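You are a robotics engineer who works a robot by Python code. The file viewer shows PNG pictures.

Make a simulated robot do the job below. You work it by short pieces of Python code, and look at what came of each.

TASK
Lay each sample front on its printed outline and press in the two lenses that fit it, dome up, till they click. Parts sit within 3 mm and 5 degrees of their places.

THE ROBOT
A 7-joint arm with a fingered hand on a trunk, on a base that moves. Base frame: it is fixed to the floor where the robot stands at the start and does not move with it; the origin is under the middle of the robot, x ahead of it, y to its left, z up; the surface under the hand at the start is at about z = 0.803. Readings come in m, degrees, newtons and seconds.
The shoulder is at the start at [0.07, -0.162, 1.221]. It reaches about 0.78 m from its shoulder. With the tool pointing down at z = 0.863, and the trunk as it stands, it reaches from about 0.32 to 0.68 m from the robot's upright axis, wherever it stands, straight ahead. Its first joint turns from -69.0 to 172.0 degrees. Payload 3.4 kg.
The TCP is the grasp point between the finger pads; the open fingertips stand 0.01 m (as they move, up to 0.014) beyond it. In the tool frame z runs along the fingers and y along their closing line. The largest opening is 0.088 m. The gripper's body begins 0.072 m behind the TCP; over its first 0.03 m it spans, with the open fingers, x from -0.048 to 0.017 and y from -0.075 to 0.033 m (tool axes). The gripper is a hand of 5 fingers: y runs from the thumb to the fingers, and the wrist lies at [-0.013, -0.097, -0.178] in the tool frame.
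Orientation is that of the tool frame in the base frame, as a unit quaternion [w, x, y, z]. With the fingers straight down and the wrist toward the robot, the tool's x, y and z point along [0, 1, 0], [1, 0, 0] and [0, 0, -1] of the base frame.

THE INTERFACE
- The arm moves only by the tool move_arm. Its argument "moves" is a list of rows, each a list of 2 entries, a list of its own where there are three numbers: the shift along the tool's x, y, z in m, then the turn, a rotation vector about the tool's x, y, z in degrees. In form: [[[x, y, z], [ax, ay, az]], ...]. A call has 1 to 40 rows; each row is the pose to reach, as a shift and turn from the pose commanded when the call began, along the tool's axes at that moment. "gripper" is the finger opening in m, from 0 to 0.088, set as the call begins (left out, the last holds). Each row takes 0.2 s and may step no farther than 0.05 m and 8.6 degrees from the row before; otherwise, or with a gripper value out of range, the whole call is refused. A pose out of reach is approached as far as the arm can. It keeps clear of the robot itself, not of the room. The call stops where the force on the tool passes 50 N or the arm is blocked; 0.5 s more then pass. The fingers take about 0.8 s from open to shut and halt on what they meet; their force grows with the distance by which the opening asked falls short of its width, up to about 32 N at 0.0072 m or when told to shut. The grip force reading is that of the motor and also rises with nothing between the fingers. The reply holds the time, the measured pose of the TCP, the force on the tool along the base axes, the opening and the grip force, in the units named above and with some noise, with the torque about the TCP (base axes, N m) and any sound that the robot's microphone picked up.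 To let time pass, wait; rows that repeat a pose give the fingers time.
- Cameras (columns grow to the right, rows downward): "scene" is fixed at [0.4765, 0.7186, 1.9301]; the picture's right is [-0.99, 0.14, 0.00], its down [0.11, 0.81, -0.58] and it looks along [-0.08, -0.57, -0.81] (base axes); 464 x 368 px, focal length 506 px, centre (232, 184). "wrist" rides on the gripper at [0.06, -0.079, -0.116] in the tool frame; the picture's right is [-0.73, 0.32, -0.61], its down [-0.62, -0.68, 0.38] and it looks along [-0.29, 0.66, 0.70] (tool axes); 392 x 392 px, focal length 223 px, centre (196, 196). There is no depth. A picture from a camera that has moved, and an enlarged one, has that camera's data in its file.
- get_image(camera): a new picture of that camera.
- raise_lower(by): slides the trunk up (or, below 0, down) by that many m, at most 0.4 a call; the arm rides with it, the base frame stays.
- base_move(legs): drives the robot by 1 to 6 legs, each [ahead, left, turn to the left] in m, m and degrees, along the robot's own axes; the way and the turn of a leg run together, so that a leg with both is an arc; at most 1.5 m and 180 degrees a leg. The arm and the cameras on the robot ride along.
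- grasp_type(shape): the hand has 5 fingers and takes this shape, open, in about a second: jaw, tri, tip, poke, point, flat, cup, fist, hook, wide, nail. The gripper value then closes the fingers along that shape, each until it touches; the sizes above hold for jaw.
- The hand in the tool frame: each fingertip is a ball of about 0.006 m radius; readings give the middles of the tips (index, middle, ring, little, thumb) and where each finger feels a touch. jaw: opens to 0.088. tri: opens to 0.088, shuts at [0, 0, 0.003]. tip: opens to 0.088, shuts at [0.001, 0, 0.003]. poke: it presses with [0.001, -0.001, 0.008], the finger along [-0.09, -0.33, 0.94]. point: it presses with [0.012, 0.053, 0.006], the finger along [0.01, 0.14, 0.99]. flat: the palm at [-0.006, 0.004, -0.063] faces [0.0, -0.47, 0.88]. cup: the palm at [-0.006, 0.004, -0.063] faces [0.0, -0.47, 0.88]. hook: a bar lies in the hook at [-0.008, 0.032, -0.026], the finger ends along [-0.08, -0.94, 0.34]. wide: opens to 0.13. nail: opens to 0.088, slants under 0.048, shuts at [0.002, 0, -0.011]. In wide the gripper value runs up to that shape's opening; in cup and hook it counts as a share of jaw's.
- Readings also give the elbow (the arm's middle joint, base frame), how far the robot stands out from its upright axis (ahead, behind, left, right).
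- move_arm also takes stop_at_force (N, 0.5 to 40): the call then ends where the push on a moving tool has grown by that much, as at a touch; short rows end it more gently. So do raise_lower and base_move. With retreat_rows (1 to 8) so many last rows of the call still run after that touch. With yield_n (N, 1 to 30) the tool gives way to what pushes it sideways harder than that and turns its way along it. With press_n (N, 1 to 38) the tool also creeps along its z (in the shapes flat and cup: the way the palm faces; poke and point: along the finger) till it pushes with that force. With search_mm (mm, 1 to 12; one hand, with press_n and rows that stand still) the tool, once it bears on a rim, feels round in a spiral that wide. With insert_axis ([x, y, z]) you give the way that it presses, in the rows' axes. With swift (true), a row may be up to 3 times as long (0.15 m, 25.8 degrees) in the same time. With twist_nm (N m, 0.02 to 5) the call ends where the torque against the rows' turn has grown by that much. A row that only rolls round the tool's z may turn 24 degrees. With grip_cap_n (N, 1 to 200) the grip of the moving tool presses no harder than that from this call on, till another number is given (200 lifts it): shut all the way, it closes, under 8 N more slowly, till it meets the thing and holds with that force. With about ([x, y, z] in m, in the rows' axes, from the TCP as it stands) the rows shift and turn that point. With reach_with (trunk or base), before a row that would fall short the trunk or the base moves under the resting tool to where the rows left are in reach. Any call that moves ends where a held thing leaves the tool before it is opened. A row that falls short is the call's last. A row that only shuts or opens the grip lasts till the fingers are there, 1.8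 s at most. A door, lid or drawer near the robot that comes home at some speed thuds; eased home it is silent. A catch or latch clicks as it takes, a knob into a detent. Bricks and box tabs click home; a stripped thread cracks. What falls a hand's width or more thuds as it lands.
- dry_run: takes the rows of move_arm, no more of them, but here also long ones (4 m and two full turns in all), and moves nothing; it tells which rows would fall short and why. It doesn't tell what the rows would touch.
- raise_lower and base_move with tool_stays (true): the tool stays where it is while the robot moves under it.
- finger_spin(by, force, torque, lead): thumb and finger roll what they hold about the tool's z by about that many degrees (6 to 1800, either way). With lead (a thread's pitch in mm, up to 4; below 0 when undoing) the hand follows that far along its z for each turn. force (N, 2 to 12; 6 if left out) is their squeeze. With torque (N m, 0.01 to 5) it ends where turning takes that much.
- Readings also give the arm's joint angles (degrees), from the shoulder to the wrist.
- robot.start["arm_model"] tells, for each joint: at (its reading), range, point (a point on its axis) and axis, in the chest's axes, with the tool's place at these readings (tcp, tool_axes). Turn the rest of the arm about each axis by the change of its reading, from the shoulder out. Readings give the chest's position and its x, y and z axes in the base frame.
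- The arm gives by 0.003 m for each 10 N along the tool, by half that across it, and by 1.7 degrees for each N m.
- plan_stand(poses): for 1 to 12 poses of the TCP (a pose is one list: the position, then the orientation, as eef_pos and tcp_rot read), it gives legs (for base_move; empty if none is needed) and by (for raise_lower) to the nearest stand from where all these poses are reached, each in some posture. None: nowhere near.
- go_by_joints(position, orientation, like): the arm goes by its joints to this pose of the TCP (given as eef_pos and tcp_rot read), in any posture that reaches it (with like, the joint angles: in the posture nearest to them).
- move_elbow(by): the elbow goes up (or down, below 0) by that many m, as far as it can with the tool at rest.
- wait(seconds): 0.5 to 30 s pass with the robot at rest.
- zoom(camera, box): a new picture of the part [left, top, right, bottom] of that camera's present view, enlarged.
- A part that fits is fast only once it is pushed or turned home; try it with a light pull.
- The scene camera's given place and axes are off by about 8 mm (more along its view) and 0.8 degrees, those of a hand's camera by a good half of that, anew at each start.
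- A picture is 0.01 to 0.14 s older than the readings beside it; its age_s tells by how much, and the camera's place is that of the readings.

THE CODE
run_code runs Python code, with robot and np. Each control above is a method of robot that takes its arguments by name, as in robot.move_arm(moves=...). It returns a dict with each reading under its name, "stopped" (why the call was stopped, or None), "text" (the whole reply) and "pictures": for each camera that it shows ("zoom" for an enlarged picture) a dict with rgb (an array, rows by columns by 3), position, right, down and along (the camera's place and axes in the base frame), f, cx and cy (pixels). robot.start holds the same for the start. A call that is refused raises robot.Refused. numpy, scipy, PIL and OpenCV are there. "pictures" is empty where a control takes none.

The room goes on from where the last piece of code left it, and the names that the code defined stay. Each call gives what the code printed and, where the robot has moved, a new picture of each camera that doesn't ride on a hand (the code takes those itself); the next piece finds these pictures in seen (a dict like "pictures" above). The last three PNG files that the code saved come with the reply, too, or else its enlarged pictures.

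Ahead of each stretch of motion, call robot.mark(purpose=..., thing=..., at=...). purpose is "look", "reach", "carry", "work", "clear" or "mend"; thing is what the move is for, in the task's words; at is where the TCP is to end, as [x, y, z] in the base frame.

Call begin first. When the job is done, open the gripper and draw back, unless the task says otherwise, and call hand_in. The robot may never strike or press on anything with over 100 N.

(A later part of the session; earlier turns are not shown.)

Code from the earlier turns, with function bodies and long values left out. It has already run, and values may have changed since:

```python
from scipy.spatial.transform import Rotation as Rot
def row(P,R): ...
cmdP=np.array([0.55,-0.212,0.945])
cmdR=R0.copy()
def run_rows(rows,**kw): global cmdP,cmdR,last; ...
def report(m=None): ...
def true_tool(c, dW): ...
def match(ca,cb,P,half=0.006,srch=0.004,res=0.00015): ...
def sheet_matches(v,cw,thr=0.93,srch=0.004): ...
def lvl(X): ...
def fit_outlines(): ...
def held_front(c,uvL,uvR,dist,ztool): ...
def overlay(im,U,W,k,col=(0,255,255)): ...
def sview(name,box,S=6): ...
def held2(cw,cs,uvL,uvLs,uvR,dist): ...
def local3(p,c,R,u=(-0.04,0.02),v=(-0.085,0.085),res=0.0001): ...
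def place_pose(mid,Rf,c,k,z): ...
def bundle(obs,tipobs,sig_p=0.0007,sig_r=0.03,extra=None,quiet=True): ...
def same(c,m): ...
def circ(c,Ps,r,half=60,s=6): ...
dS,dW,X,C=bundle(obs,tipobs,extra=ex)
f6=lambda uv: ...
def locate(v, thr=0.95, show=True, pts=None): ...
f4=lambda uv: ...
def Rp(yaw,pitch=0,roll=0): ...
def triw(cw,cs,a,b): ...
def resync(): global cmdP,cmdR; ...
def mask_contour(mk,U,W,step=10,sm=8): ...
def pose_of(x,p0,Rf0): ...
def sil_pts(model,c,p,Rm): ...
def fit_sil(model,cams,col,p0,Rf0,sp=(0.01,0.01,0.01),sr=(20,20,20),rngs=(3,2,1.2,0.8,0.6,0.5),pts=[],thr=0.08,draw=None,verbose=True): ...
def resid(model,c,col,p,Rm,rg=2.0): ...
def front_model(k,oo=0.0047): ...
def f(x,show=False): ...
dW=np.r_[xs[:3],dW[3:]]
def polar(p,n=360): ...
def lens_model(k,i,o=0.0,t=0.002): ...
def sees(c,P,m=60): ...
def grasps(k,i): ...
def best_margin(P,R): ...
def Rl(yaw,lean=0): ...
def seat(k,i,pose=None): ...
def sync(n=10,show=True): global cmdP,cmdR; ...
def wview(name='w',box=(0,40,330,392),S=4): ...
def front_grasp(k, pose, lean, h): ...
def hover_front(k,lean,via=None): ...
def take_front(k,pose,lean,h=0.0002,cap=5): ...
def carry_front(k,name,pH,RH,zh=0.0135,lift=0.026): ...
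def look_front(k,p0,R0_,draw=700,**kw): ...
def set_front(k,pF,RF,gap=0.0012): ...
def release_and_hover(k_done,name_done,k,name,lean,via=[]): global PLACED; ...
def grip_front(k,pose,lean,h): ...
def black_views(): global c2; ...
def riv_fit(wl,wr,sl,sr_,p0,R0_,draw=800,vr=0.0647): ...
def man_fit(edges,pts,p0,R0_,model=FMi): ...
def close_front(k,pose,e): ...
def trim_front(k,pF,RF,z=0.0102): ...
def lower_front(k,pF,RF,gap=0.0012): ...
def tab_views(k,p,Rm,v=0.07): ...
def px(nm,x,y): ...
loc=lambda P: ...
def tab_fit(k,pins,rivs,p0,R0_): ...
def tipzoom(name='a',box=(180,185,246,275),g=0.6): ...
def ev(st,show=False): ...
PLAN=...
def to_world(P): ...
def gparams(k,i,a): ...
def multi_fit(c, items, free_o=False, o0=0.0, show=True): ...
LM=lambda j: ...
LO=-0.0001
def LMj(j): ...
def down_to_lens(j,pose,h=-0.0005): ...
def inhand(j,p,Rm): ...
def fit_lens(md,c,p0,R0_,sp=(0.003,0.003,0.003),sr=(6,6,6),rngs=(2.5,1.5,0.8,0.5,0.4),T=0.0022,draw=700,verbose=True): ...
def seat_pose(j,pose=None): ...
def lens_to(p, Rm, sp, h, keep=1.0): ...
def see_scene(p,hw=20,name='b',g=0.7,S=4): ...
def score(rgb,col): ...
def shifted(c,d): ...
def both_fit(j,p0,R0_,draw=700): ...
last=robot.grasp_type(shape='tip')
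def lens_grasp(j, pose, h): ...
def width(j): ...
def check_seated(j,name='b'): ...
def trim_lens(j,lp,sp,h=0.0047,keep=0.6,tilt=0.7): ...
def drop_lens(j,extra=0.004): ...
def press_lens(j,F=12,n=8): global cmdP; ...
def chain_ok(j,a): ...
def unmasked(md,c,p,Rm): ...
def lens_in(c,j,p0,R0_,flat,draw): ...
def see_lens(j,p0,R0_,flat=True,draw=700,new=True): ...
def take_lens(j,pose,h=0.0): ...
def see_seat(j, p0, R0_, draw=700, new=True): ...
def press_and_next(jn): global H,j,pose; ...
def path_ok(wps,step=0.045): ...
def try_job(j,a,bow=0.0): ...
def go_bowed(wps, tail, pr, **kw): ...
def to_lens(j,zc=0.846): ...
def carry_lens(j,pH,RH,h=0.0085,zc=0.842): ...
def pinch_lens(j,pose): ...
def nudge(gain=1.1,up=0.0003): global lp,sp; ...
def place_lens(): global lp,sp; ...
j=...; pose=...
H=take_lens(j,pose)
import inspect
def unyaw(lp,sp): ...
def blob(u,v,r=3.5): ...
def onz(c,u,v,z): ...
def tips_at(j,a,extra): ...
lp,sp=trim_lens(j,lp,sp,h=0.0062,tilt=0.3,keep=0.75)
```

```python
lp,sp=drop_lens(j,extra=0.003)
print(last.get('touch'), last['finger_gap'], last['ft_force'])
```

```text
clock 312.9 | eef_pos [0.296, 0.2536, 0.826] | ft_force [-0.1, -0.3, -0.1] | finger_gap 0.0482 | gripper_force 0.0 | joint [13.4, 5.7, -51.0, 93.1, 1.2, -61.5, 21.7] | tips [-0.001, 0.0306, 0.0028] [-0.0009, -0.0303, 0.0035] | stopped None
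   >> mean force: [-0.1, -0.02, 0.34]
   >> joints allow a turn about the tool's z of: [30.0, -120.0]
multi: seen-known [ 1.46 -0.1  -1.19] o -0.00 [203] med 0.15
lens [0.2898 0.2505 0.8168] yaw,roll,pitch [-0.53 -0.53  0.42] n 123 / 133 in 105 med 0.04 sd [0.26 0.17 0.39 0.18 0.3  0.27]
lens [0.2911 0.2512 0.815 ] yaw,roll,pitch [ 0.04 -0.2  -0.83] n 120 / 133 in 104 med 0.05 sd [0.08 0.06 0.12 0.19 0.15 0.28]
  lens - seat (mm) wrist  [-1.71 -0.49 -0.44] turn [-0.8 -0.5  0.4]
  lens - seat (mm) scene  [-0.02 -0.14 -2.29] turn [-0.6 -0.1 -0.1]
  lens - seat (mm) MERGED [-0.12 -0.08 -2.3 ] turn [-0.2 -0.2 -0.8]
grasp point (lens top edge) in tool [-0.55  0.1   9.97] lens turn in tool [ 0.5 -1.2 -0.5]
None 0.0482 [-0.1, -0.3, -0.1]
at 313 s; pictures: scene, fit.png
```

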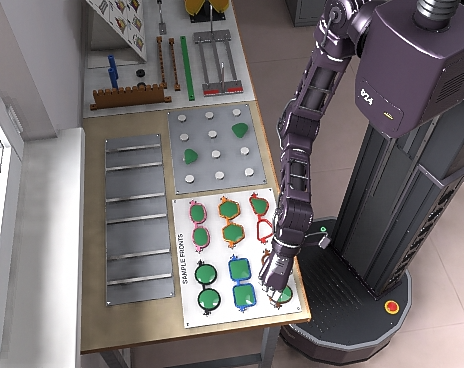

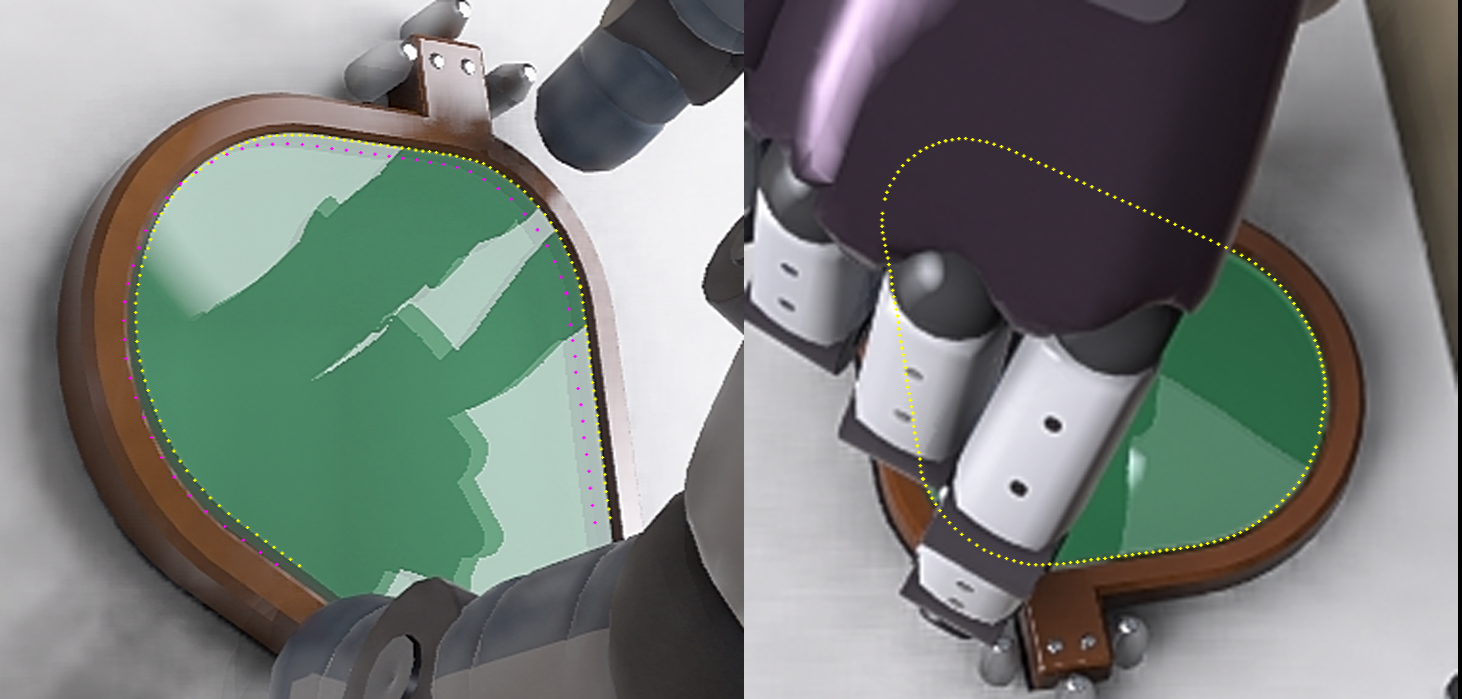

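```python
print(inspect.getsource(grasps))
for k,i in (('avi',1),('cat',0)):
    print(k,i)
    for g in grasps(k,i):
        a,c_,off,ends=g; print('  a',a,'c',np.round(c_,2),'off %.1f'%(off*1e3),'w %.1f'%((ends[0][0]-ends[1][0])*1e3),[np.round(e[1:],1) for e in ends])
```

```text
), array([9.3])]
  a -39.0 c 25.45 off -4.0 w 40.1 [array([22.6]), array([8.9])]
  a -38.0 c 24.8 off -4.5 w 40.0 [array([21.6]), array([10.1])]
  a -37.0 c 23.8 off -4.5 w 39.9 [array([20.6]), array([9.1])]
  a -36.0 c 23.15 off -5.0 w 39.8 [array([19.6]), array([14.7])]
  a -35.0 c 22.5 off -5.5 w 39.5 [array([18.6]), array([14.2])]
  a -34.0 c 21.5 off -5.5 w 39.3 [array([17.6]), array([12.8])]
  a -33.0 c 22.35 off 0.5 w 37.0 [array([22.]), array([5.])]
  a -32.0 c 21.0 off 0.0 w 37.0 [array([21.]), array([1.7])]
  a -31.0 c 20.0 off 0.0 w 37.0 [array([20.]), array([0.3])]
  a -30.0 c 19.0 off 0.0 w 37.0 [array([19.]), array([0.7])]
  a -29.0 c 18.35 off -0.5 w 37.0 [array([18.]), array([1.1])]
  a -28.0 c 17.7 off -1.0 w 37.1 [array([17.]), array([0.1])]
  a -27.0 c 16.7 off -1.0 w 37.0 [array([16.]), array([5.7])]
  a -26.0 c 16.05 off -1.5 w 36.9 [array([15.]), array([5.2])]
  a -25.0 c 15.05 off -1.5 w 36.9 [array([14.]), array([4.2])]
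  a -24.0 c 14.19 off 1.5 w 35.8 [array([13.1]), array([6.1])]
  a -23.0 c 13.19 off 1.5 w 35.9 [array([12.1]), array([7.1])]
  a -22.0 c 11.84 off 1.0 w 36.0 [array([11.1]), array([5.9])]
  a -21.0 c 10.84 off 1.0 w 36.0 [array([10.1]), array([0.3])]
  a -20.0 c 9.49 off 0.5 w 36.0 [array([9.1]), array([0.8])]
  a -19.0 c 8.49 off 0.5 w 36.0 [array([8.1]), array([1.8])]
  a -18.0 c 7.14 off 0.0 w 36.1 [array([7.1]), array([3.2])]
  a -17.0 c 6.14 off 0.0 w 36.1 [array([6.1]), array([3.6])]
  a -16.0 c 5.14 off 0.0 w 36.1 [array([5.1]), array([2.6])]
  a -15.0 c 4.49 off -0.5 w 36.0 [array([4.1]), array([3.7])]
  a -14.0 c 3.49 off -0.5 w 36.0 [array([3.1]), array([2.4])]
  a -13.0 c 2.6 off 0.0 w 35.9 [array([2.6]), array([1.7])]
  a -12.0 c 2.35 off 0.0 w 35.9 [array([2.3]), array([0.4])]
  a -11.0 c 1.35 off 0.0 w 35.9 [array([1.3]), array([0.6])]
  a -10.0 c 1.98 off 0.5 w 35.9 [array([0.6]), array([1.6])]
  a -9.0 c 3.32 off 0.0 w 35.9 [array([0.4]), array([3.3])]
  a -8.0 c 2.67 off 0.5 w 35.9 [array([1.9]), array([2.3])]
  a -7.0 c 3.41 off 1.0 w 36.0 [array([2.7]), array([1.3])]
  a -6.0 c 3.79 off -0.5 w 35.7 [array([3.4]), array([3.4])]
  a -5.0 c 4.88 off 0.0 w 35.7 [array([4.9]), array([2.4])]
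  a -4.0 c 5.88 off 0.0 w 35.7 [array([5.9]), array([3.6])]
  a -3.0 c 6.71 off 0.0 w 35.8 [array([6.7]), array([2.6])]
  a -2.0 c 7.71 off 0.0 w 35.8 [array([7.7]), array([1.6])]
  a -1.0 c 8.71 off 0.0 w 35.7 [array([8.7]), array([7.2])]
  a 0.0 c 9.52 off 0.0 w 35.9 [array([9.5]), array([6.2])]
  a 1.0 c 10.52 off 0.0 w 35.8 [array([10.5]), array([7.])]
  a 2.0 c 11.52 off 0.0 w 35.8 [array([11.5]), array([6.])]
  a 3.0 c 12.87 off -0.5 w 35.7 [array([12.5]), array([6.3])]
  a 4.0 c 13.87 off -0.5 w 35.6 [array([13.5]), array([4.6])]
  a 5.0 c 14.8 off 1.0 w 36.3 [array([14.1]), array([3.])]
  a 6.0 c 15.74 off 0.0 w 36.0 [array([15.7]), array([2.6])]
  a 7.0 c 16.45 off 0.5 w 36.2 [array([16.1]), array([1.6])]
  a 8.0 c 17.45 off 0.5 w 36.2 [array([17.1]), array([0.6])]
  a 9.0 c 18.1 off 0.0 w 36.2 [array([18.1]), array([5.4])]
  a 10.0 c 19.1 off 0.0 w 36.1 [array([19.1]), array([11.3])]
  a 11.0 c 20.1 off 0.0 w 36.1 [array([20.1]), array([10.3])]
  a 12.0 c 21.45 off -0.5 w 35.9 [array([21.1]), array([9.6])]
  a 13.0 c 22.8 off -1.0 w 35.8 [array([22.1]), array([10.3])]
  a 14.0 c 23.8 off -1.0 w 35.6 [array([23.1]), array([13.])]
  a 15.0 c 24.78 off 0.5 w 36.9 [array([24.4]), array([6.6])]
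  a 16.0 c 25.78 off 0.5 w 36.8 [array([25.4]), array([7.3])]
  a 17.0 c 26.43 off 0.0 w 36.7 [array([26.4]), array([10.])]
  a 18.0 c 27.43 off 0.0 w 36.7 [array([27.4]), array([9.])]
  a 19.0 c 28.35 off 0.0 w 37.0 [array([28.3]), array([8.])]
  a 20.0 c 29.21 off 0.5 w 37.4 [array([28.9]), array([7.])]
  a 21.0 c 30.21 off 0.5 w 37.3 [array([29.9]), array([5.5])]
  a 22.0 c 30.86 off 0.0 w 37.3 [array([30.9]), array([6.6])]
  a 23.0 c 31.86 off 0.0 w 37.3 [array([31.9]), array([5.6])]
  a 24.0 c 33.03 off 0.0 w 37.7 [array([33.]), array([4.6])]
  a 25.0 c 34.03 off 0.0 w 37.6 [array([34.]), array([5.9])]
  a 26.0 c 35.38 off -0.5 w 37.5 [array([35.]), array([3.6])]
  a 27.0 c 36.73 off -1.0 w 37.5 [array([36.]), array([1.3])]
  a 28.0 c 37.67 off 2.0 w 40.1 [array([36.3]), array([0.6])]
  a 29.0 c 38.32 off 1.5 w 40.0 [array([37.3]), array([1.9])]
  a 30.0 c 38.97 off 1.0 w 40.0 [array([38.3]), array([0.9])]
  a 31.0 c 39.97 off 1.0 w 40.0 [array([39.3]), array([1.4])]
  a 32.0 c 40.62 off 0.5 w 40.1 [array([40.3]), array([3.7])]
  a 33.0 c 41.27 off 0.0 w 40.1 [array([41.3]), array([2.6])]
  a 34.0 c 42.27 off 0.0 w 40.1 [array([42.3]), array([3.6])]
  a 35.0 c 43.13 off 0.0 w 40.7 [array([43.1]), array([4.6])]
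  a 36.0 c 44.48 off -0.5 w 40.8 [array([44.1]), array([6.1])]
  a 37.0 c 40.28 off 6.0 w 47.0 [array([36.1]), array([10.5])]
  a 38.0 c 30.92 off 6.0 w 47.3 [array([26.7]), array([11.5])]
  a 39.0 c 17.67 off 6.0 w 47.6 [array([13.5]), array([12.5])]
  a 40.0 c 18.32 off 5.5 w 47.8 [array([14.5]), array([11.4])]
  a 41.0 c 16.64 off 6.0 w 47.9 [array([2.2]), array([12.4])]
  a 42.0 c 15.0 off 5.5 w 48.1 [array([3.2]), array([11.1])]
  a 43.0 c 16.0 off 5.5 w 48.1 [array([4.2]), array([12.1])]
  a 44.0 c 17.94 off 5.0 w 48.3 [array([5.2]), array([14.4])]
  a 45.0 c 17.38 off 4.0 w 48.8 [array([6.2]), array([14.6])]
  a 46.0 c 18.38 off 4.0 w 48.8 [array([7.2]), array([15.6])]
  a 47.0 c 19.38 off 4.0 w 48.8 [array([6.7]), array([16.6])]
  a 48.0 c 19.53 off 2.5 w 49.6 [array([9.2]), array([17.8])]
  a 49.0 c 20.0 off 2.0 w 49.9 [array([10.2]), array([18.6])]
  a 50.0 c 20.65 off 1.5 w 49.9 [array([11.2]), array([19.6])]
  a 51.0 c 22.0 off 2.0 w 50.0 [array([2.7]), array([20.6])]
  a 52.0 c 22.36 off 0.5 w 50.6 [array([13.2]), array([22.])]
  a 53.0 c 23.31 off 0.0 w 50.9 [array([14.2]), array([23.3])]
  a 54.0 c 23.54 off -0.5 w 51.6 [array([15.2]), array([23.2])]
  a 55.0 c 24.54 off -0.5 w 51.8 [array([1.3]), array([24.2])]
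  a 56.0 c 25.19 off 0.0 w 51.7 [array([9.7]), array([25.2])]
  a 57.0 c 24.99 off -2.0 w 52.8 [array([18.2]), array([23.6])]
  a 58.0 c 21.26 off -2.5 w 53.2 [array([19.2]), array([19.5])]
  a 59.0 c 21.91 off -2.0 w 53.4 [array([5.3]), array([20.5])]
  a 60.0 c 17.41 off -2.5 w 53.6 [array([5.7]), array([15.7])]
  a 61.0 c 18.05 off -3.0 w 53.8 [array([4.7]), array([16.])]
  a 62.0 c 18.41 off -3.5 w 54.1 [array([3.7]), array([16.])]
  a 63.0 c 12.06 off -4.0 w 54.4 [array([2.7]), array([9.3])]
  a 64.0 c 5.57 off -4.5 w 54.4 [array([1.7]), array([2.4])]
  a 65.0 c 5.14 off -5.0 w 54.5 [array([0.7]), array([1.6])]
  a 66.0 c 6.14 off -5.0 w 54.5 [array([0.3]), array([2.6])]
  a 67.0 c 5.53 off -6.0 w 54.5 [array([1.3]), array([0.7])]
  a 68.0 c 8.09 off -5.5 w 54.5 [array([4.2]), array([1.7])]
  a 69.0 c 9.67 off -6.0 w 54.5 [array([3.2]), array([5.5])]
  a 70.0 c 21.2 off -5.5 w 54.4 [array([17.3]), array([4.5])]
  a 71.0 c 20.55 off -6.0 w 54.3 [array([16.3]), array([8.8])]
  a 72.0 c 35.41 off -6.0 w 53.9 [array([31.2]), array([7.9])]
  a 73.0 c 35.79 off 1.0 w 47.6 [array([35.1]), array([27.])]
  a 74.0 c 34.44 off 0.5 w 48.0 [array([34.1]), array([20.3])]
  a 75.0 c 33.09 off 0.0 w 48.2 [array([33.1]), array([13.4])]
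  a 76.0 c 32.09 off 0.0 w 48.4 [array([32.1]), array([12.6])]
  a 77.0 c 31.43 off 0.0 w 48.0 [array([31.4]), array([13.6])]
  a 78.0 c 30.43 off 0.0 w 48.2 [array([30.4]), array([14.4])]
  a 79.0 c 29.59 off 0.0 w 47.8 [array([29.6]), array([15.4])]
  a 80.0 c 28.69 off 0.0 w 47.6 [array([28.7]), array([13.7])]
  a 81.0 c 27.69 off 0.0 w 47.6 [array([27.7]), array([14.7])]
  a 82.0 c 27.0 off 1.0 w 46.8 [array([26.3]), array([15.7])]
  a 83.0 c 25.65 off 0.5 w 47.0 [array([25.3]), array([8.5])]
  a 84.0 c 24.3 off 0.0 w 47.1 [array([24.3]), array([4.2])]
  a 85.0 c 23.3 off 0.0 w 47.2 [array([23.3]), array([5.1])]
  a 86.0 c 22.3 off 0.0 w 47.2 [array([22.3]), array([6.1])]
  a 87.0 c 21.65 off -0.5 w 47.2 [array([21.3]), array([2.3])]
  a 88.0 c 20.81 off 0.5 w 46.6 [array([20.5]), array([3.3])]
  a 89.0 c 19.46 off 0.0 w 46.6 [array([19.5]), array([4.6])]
at 313 s; pictures: none, as the robot has not moved
```

```python
PLAN[8]=('avi',1,50)
print(try_job(8,50))
press_and_next(8)
print(H is not None, last.get('touch'), last['finger_gap'])
```

```text
(26, 'every row is in reach')
clock 313.5 | eef_pos [0.2956, 0.2543, 0.8288] | ft_force [0.8, -0.2, -0.2] | finger_gap 0.0482 | gripper_force 0.1 | joint [13.2, 5.7, -51.1, 94.6, 1.0, -62.9, 21.8] | tips [-0.001, 0.0306, 0.0028] [-0.0009, -0.0303, 0.0035] | stopped None
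   >> joints allow a turn about the tool's z of: [30.0, -130.0]
clock 316.8 | eef_pos [0.294, 0.2525, 0.8238] | ft_force [-2.5, -4.2, 14.8] | finger_gap 0.0055 | gripper_force 0.0 | joint [13.1, 5.5, -51.1, 93.1, 1.0, -61.5, 21.7] | tips [0.0014, 0.0087, 0.0035] [0.0003, -0.0089, 0.0027] | stopped None
   >> mean force: [-1.97, -3.82, 12.48]
   >> touch: [-, -, -, -, [0.0021, -0.0117, 0.01]]
   >> joints allow a turn about the tool's z of: [30.0, -120.0]
   >> heard: snap
SNAPPED
clock 317.7 | eef_pos [0.2943, 0.2526, 0.8352] | ft_force [-0.2, -0.6, 0.7] | finger_gap 0.0116 | gripper_force 0.0 | joint [13.3, 5.7, -50.8, 95.6, 1.3, -63.9, 21.5] | tips [-0.0001, 0.0111, 0.0026] [0.0014, -0.0129, 0.0032] | stopped None
   >> joints allow a turn about the tool's z of: [30.0, -130.0]
sync: change [ 1.1846  0.975  -2.0351] [ 0.2039  0.0587 -0.0015] reading-cmd [-0.0383 -1.2991  0.4351] rms 0.72
bow 0 15 rows
clock 322.6 | eef_pos [0.3015, -0.2542, 0.8309] | ft_force [0.2, -0.2, 0.0] | finger_gap 0.0664 | gripper_force 0.0 | joint [-62.5, 59.1, 15.2, 102.2, -64.7, 27.3, 92.7] | tips [0.0001, 0.0392, 0.0036] [0.0004, -0.0399, 0.0041] | stopped None
   >> joints allow a turn about the tool's z of: [20.0, -230.0]
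sync: change [-0.7752 -0.3572  1.2463] [-0.2255  0.0709 -0.0144] reading-cmd [ 0.5119  0.7266 -1.9621] rms 0.80
tool by camera - cmd (mm) [-0.1167 -0.6764 -1.0841] deg [ 0.3095 -0.0874 -0.1148] | reading-cmd [ 0.5119  0.7266 -1.9621] [ 0.3057 -0.0877 -0.0595]
lens [ 0.3062 -0.2572  0.8127] yaw,roll,pitch [18.03  0.03  0.2 ] n 86 / 136 in 70 med 0.07 sd [0.22 0.18 0.37 0.16 0.18 0.26]
seen-known [ 1.8551  1.4474 -4.0644] elbow [0.1039, -0.415, 1.1978]
scene: front off [-0.3   0.86] lens off seat (as if level with the rim top) [0.22 0.57] yaw -0.6
clock 323.7 | eef_pos [0.3041, -0.2522, 0.8154] | ft_force [2.0, -1.0, 2.8] | finger_gap 0.0665 | gripper_force 0.0 | joint [-56.9, 58.1, 10.3, 98.7, -64.9, 27.8, 91.2] | tips [0.0001, 0.0392, 0.0036] [0.0004, -0.0399, 0.0041] | stopped None
   >> touch: [-, -, -, -, [0.003, -0.0443, 0.0091]]
   >> joints allow a turn about the tool's z of: [120.0, -230.0]
lens [ 0.3026 -0.2579  0.8166] yaw,roll,pitch [17.79 -0.14  0.09] n 115 / 115 in 114 med 0.04 sd [0.2  0.16 0.3  0.17 0.18 0.16]
   (outline fit differs by [ 2.6  1.6 -4.7] [18.4  0.   0.2] )
tool - wanted (tool axes, mm) [-1.77  1.53  3.33]
clock 324.2 | eef_pos [0.3023, -0.2536, 0.8164] | ft_force [-0.3, 0.1, 0.2] | finger_gap 0.0665 | gripper_force 0.1 | joint [-57.7, 58.1, 10.9, 99.1, -64.8, 27.8, 91.1] | tips [0.0001, 0.0392, 0.0036] [0.0004, -0.0399, 0.0041] | stopped None
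   >> joints allow a turn about the tool's z of: [120.0, -230.0]
lens [ 0.3033 -0.258   0.8171] yaw,roll,pitch [17.83 -0.26  0.08] n 115 / 117 in 114 med 0.03 sd [0.19 0.16 0.29 0.17 0.17 0.16]
   (outline fit differs by [ 2.6  1.6 -4.7] [18.5 -0.2  0.2] )
tool - wanted (tool axes, mm) [-0.81 -0.04  2.15]
NOT CLOSED
False None 0.0665
at 324 s; pictures: scene, b.png, fit.png
```

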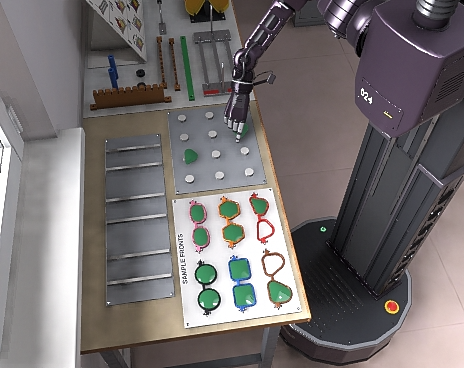

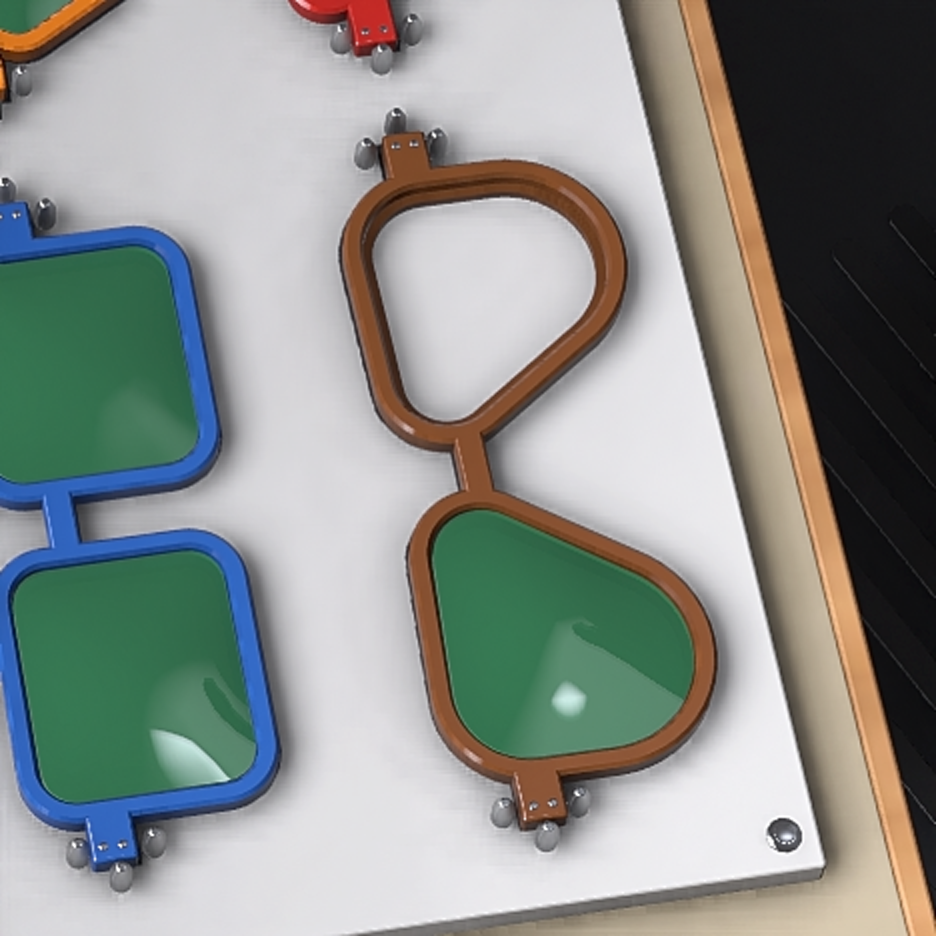

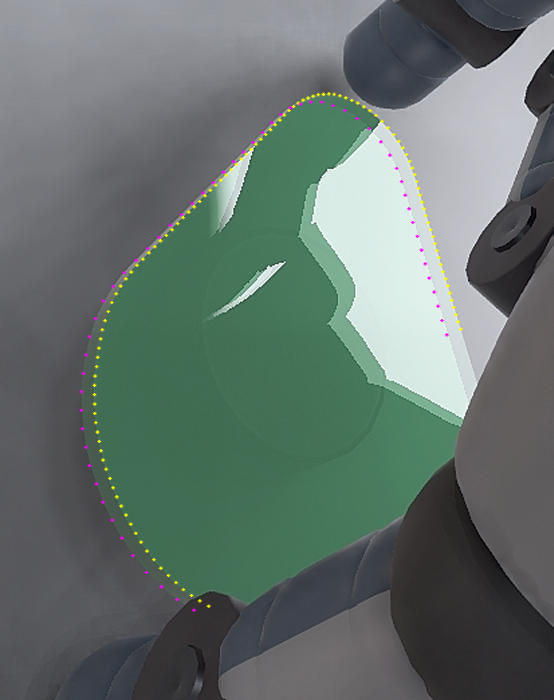

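```python
P,R=true_tool(C['w'],dW); Pg,Rg=lens_grasp(j,pose,0.0); e=R.T@(P-Pg); print(e*1e3)
run_rows([row(cmdP-R@(e*[0.6,0.6,1.0]),cmdR)]*2)
pose=see_lens(j,*pose); P,R=true_tool(C['w'],dW); Pg,Rg=lens_grasp(j,pose,0.0); e=R.T@(P-Pg); print('tool - wanted',np.round(e*1e3,2), Rot.from_matrix(R@Rg.T).as_rotvec(degrees=True))
```

```text
[-0.8107 -0.0434  2.1463]
clock 324.6 | eef_pos [0.3008, -0.2543, 0.8181] | ft_force [-0.3, -0.5, 0.6] | finger_gap 0.0665 | gripper_force 0.1 | joint [-58.5, 58.1, 11.5, 99.6, -64.7, 27.6, 91.2] | tips [0.0001, 0.0392, 0.0036] [0.0004, -0.0399, 0.0041] | stopped None
   >> joints allow a turn about the tool's z of: [120.0, -230.0]
lens [ 0.3052 -0.2569  0.8135] yaw,roll,pitch [18.11 -0.3   0.27] n 77 / 115 in 70 med 0.07 sd [0.31 0.25 0.53 0.19 0.19 0.21]
tool - wanted [ 1.9  -2.2  -3.57] [ 0.1542 -0.0523 -0.133 ]
at 325 s; pictures: scene, fit.png
```

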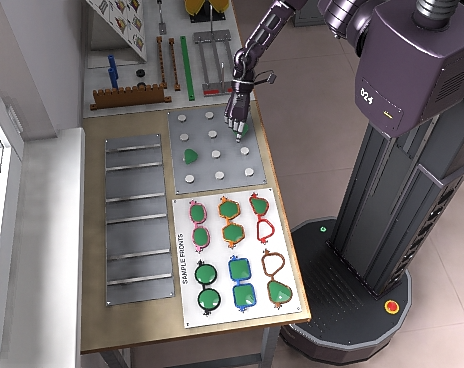

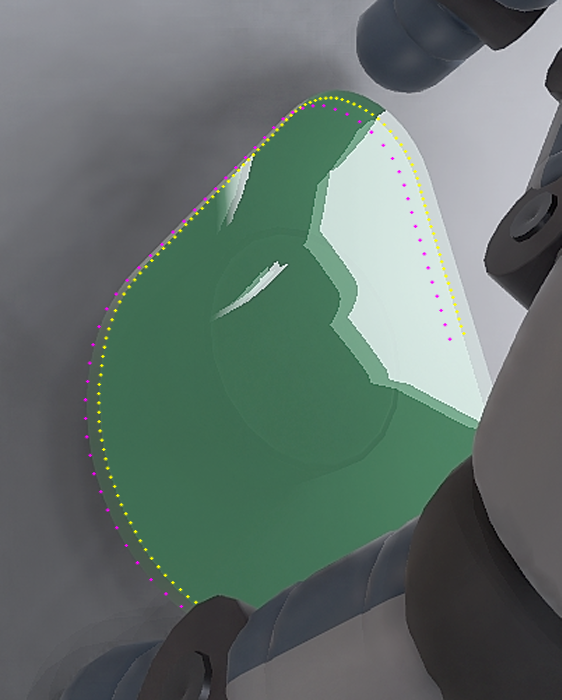

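```python
c=C['w']; d=pose[0]-c['position']; pi=pose[0]+d*(0.8168-pose[0][2])/d[2]+[-0.0003,0,0]
pose=fit_lens(unmasked(LMj(j),c,pi,pose[1]),c,pi,pose[1],sr=(0.2,0.2,3),sp=(0.002,)*3,draw=700,rngs=(0.8,0.5,0.4,0.3,0.3))
P,R=true_tool(C['w'],dW); Pg,Rg=lens_grasp(j,pose,0.0); e=R.T@(P-Pg); print('tool - wanted',np.round(e*1e3,2))
```

```text
lens [ 0.3029 -0.2585  0.8178] yaw,roll,pitch [17.74 -0.41  0.23] n 112 / 112 in 111 med 0.03 sd [0.21 0.18 0.32 0.16 0.18 0.16]
tool - wanted [0.4  0.   0.78]
at 325 s; pictures: fit.png
```

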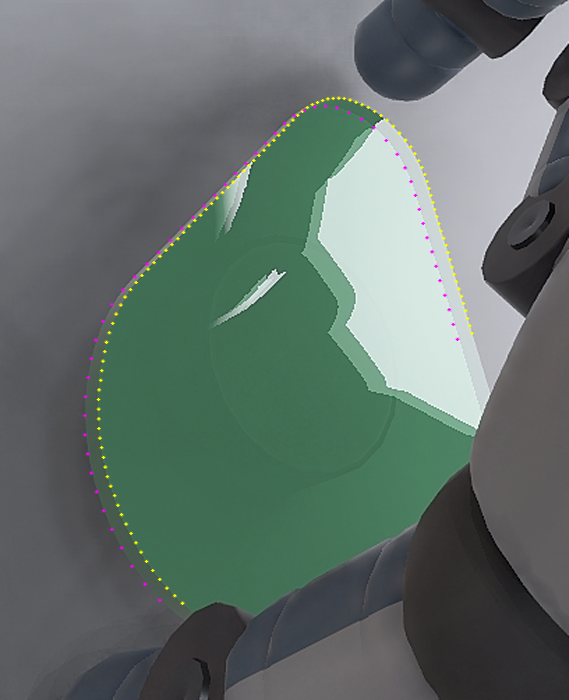

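```python
import io,contextlib,re
def fit_lens_n(*a,**k):
    b=io.StringIO()
    with contextlib.redirect_stdout(b): r=fit_lens(*a,**k)
    return r,int(re.search(r' in (\d+)',b.getvalue()).group(1))
def lens_in(c,j,p0,R0_,flat,draw):
    k,i,a=PLAN[j]; md=lens_model(k,i,LO+0.0001,0.0022)
    p,Rm=fit_sil(unmasked(md,c,p0,R0_),[c],'hue',p0,R0_,sp=(0.003,0.003,0.002),sr=(0.2,0.2,5) if flat else (5,5,8),rngs=(3,2,1.2,0.8,0.6),verbose=False)
    d=p-c['position']; d/=np.linalg.norm(d); kw=dict(sr=(0.2,0.2,3) if flat else (3,3,3),sp=(0.002,)*3); m=unmasked(LMj(j),c,p,Rm); best=None
    for s,Ri in ((0,Rm),(-0.003,Rm),(-0.006,Rm),(-0.003,R0_),(0.003,Rm)):
        r,n=fit_lens_n(m,c,p+d*s,Ri,draw=None,rngs=(0.8,0.5,0.4,0.3),**kw)
        if best is None or n>best[1]+3: best=(r,n)
    p2,R2=fit_lens(m,c,*best[0],draw=draw,rngs=(0.4,0.3),**kw)
    return ((p,Rm) if np.linalg.norm(p2-p)<0.0025 else (p2,R2)),(p2,R2)
pose=see_lens(j,*pose,new=False)
H=pinch_lens(j,pose)
print(H is not None, last.get('touch'), last['finger_gap'],width(j))
```

```text
lens [ 0.3029 -0.2585  0.8177] yaw,roll,pitch [17.75 -0.52  0.15] n 115 / 115 in 113 med 0.03 sd [0.2  0.17 0.3  0.16 0.17 0.16]
clock 325.8 | eef_pos [0.3011, -0.2542, 0.8181] | ft_force [-0.3, -0.4, -0.3] | finger_gap 0.0542 | gripper_force 2.4 | joint [-58.4, 58.1, 11.5, 99.6, -64.7, 27.6, 91.2] | tips [0.0001, 0.0312, 0.0034] [0.0004, -0.0358, 0.0033] | stopped None
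   >> mean force: [0.09, -0.16, 0.17]
   >> touch: [[-0.0003, 0.027, 0.0027], -, -, -, [0.0006, -0.0306, 0.0028]]
   >> joints allow a turn about the tool's z of: [120.0, -230.0]
lens [ 0.3009 -0.261   0.8199] yaw,roll,pitch [18.15 -0.23  2.01] n 103 / 107 in 98 med 0.03 sd [0.75 0.61 1.1  0.41 0.59 0.24]
grasp point (lens top edge) in tool [-0.22 -2.49  0.49] lens turn in tool [ 1.4  0.  -0.2]
True [[-0.0003, 0.027, 0.0027], None, None, None, [0.0006, -0.0306, 0.0028]] 0.0542 0.0577856452079843
at 326 s; pictures: scene, fit.png
```

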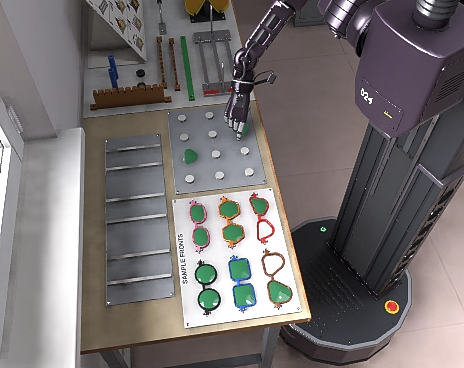

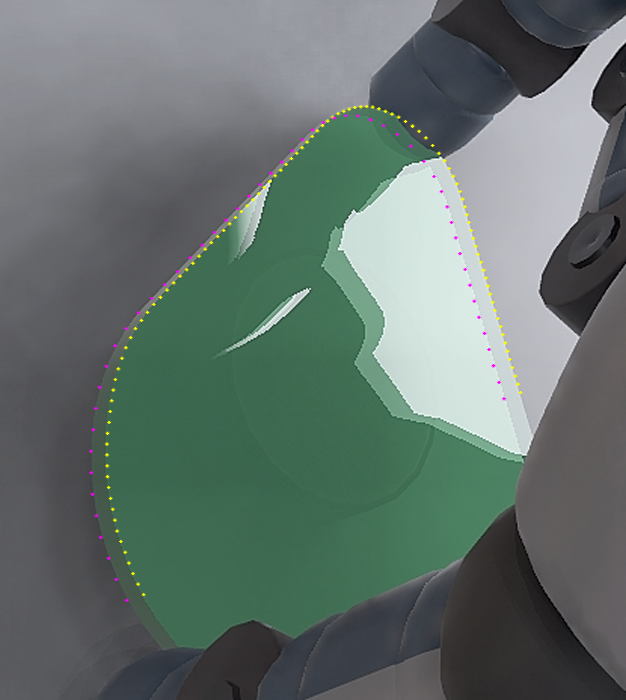

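```python
d=H[0]-C['w']['position']; H=(H[0]+d*(-0.0013)/d[2],H[1])
lp,sp=carry_lens(j,*H,h=0.0088)
print(last.get('touch'), last['finger_gap'], last['ft_force'])
```

```text
bow 0 16 rows
clock 330.6 | eef_pos [0.2891, 0.1818, 0.829] | ft_force [0.3, 1.1, -0.2] | finger_gap 0.0539 | gripper_force 2.1 | joint [17.7, 23.1, -66.7, 107.7, -2.2, -65.6, 48.1] | tips [0.0001, 0.0312, 0.0034] [0.0003, -0.0359, 0.0026] | stopped None
   >> touch: [[0.0001, 0.0275, 0.0029], -, -, -, [-0.0005, -0.0308, 0.0025]]
   >> joints allow a turn about the tool's z of: [50.0, -240.0]
tool by camera - cmd (mm) [-0.64   -1.0192  1.0303] deg [0.0132 0.0352 0.0631] | reading-cmd [-1.2839  0.9723  1.0666] [0.0279 0.13   0.1664]
multi: seen-known [ 1.35 -0.15 -0.46] o -0.00 [95, 261] med 0.31
lens [0.2892 0.1739 0.8281] yaw,roll,pitch [0.56 1.24 1.48] n 104 / 105 in 81 med 0.05 sd [0.95 0.36 1.15 0.35 0.69 0.28]
lens [0.2898 0.1741 0.8273] yaw,roll,pitch [0.78 1.42 1.  ] n 105 / 105 in 84 med 0.05 sd [0.1  0.05 0.12 0.28 0.19 0.2 ]
  lens - seat (mm) wrist  [-2.66 -0.97 10.79] turn [0.5 1.2 1.5]
  lens - seat (mm) scene  [-1.86 -1.05 10.04] turn [-0.3  0.7  1.1]
  lens - seat (mm) MERGED [-1.9  -0.96 10.08] turn [0.8 1.4 1. ]
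grasp point (lens top edge) in tool [-1.06 -1.69  1.88] lens turn in tool [ 0.9  1.7 -0.9]
[[0.0001, 0.0275, 0.0029], None, None, None, [-0.0005, -0.0308, 0.0025]] 0.0539 [0.3, 1.1, -0.2]
at 331 s; pictures: scene, fit.png
```

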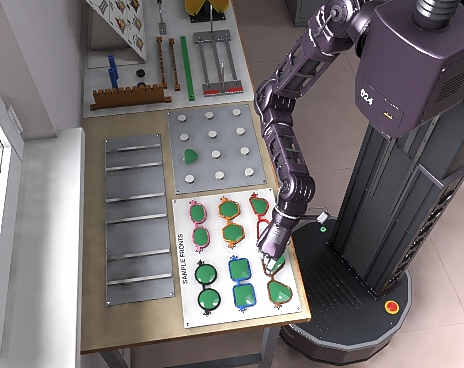

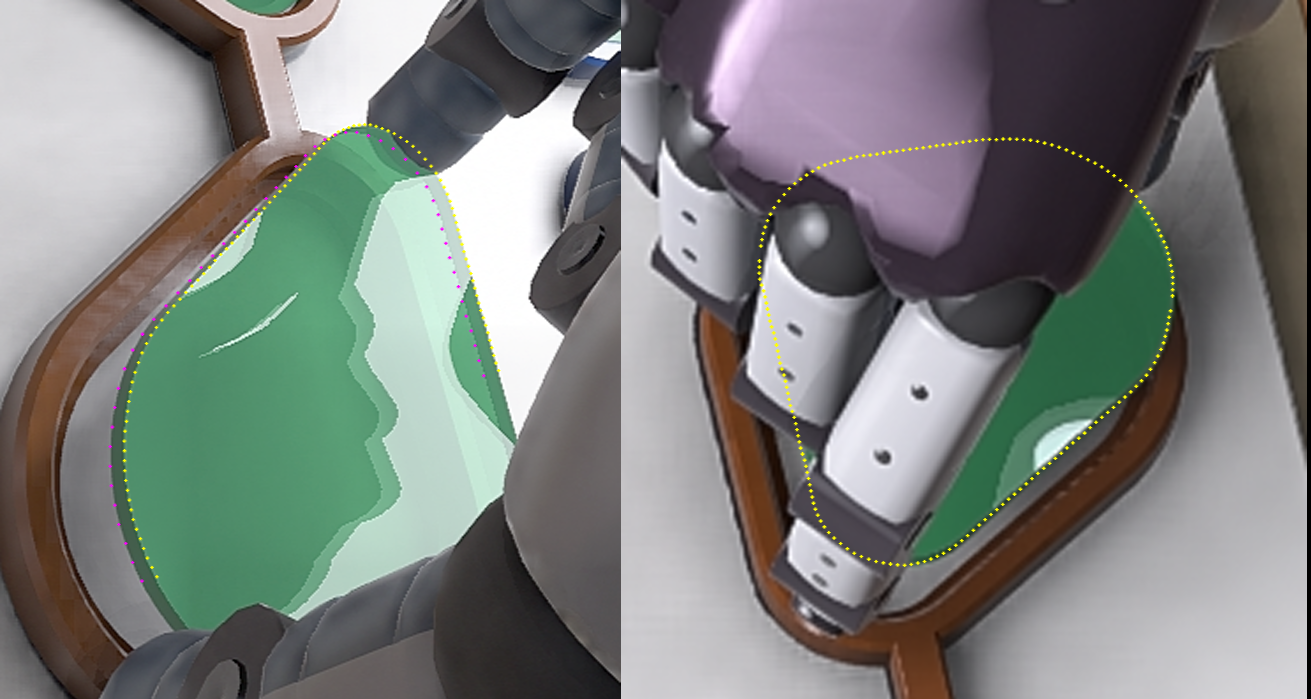

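```python
e=lp[0]-sp[0]; e[2]=0
lp2=(lp[0]-0.2*e,lp[1])
lp,sp=trim_lens(j,lp2,sp,h=0.0058,tilt=0.3,keep=0.9)
print(last.get('touch'), last['finger_gap'], last['ft_force'])
```

```text
clock 331.3 | eef_pos [0.2936, 0.183, 0.8242] | ft_force [-0.8, -0.8, 0.0] | finger_gap 0.0539 | gripper_force 2.4 | joint [17.4, 22.3, -66.5, 106.4, -3.5, -65.5, 48.9] | tips [0.0001, 0.0312, 0.0034] [0.0003, -0.0359, 0.0026] | stopped None
   >> touch: [[0.0004, 0.0267, 0.0025], -, -, -, [0.0005, -0.0308, 0.0033]]
   >> joints allow a turn about the tool's z of: [50.0, -240.0]
tool by camera - cmd (mm) [0.8555 1.7694 0.1359] deg [ 0.5967 -0.1023 -0.218 ] | reading-cmd [1.8236 1.4494 0.4562] [ 0.373  -0.1372 -0.2012]
multi: seen-known [ 1.71  1.68 -1.94] o -0.00 [78, 257] med 0.31
lens [0.2918 0.1756 0.8243] yaw,roll,pitch [-0.51  1.57  1.01] n 104 / 104 in 86 med 0.04 sd [0.98 0.35 1.16 0.34 0.71 0.28]
lens [0.2923 0.1758 0.8235] yaw,roll,pitch [-0.29  1.7   0.52] n 105 / 105 in 85 med 0.05 sd [0.1  0.05 0.11 0.28 0.19 0.21]
  lens - seat (mm) wrist  [-0.08  0.72  6.97] turn [-0.5  1.6  1. ]
  lens - seat (mm) scene  [0.54 0.86 6.21] turn [-1.3  0.9  0.5]
  lens - seat (mm) MERGED [0.54 0.86 6.27] turn [-0.3  1.7  0.5]
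grasp point (lens top edge) in tool [-0.96 -1.56  2.08] lens turn in tool [ 0.8  1.7 -0.8]
[[0.0004, 0.0267, 0.0025], None, None, None, [0.0005, -0.0308, 0.0033]] 0.0539 [-0.8, -0.8, 0.0]
at 331 s; pictures: scene, fit.png
```

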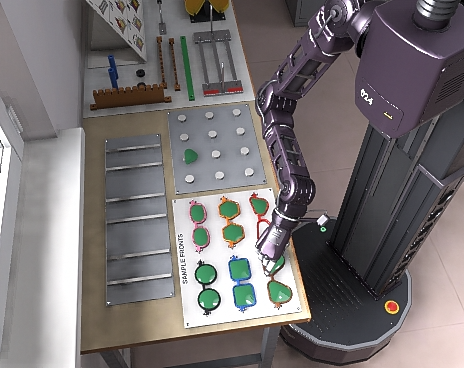

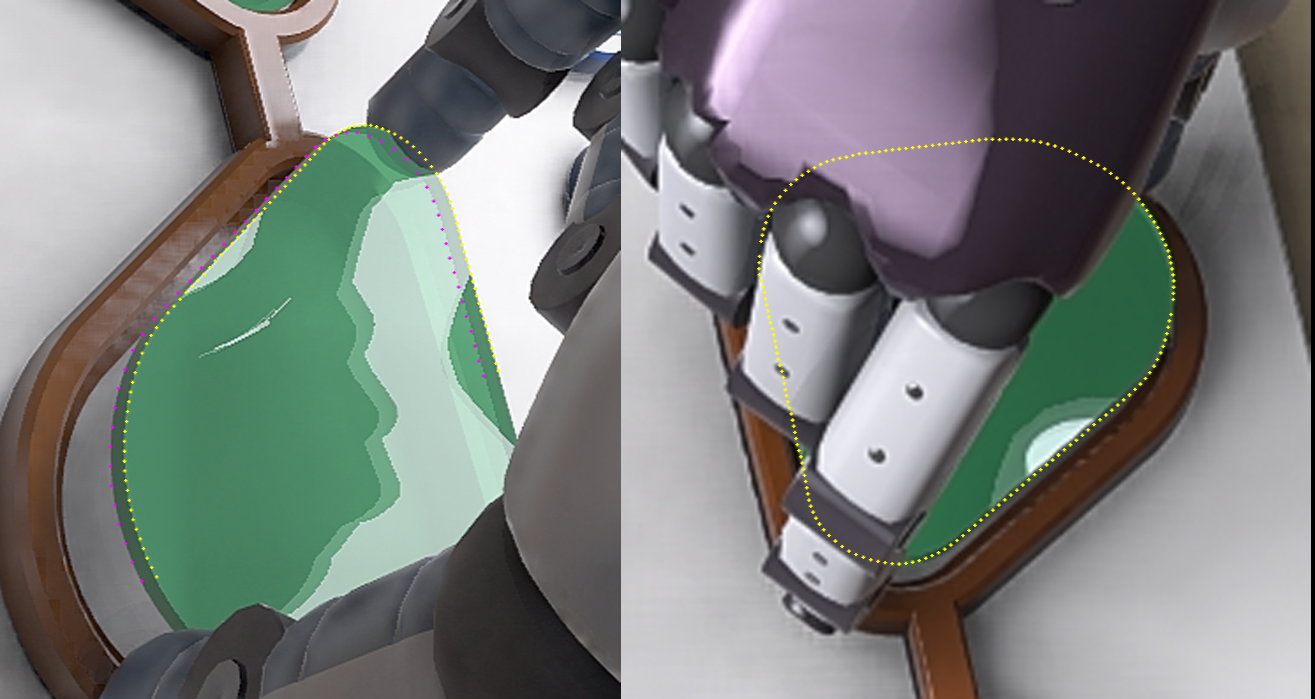

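```python
nudge(gain=0.45,up=-0.0005)
print(last.get('touch'), last['finger_gap'], last['ft_force'])
```

```text
clock 331.9 | eef_pos [0.2911, 0.1819, 0.8248] | ft_force [0.0, -0.2, 0.0] | finger_gap 0.0539 | gripper_force 2.2 | joint [17.3, 22.4, -66.5, 106.5, -3.6, -65.4, 48.9] | tips [0.0001, 0.0312, 0.0034] [0.0003, -0.0359, 0.0026] | stopped None
   >> touch: [[0.0, 0.0267, 0.0032], -, -, -, [0.0, -0.0311, 0.003]]
   >> joints allow a turn about the tool's z of: [50.0, -240.0]
multi: seen-known [ 2.32  0.75 -0.04] o -0.00 [77, 258] med 0.31
lens [0.291  0.175  0.8242] yaw,roll,pitch [-0.38  1.48  1.05] n 104 / 105 in 86 med 0.05 sd [0.95 0.34 1.13 0.34 0.69 0.29]
lens [0.2917 0.1752 0.8234] yaw,roll,pitch [-0.07  1.64  0.47] n 105 / 105 in 84 med 0.05 sd [0.1  0.05 0.11 0.28 0.19 0.22]
  lens - seat (mm) wrist  [-0.8   0.15  6.91] turn [-0.4  1.5  1. ]
  lens - seat (mm) scene  [-0.05  0.28  6.01] turn [-1.4  0.9  0.5]
  lens - seat (mm) MERGED [-0.05  0.3   6.09] turn [-0.1  1.6  0.5]
grasp point (lens top edge) in tool [-1.   -1.59  2.07] lens turn in tool [ 0.8  1.7 -0.9]
[[0.0, 0.0267, 0.0032], None, None, None, [0.0, -0.0311, 0.003]] 0.0539 [0.0, -0.2, 0.0]
at 332 s; pictures: scene, fit.png
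```

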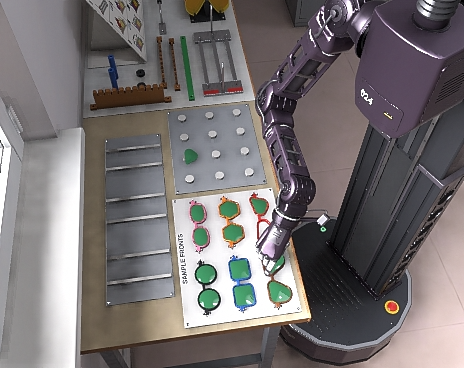

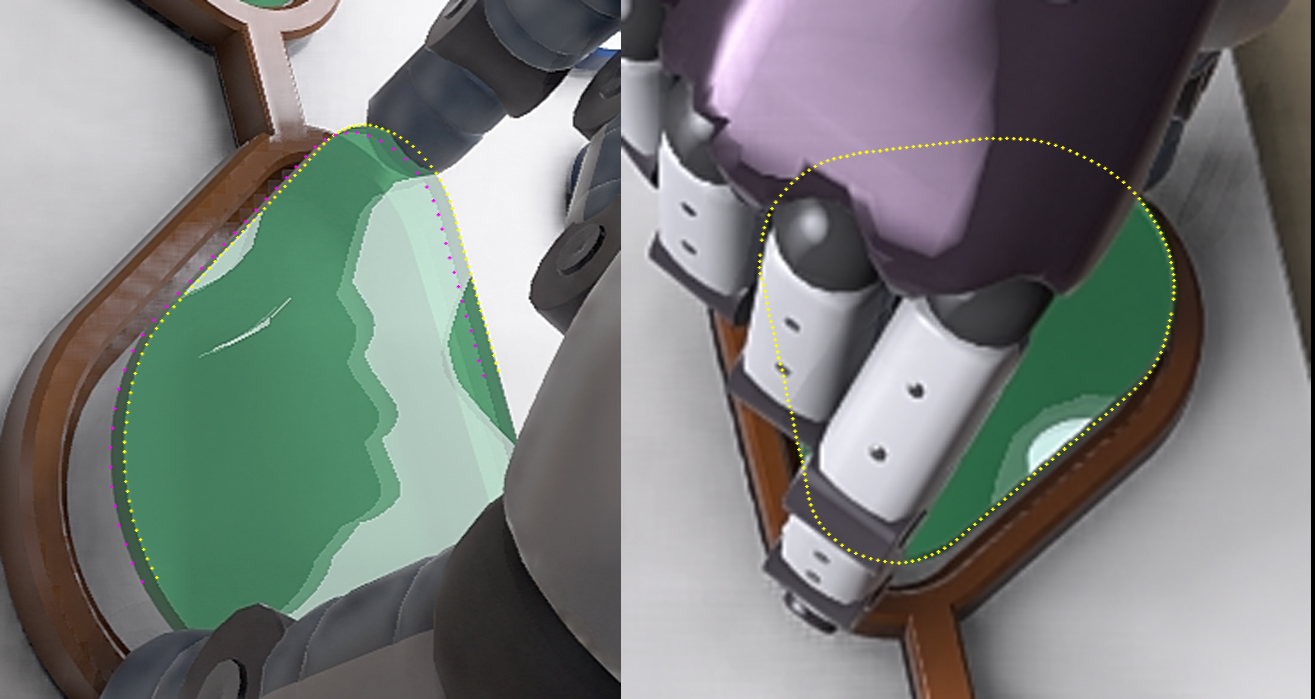

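```python
lp,sp=drop_lens(j,extra=0.007)
print(last.get('touch'), last['finger_gap'], last['ft_force'])
```

```text
clock 333.2 | eef_pos [0.2909, 0.1822, 0.8247] | ft_force [-0.5, 0.3, 0.7] | finger_gap 0.0648 | gripper_force 0.1 | joint [17.3, 22.4, -66.6, 106.5, -3.6, -65.5, 48.9] | tips [0.0, 0.0386, 0.0034] [0.0003, -0.0385, 0.002] | stopped None
   >> mean force: [0.15, -0.26, -0.14]
   >> joints allow a turn about the tool's z of: [50.0, -240.0]
multi: seen-known [ 2.48  0.62 -0.11] o -0.00 [71, 236] med 0.31
lens [0.2908 0.1739 0.8168] yaw,roll,pitch [ 1.4  -0.72 -0.13] n 112 / 113 in 101 med 0.03 sd [0.88 0.3  1.13 0.28 0.69 0.27]
lens [0.2922 0.1743 0.8149] yaw,roll,pitch [ 1.73 -0.35 -1.28] n 113 / 113 in 100 med 0.04 sd [0.09 0.05 0.12 0.21 0.16 0.19]
  lens - seat (mm) wrist  [-1.06 -1.   -0.44] turn [ 1.4 -0.7 -0.1]
  lens - seat (mm) scene  [ 0.61 -0.7  -2.26] turn [ 0.3 -0.  -0.7]
  lens - seat (mm) MERGED [ 0.56 -0.73 -2.29] turn [ 1.7 -0.3 -1.3]
grasp point (lens top edge) in tool [-2.6  -2.41 10.68] lens turn in tool [ 1.1 -0.9 -2.8]
None 0.0648 [-0.5, 0.3, 0.7]
at 333 s; pictures: scene, fit.png
```

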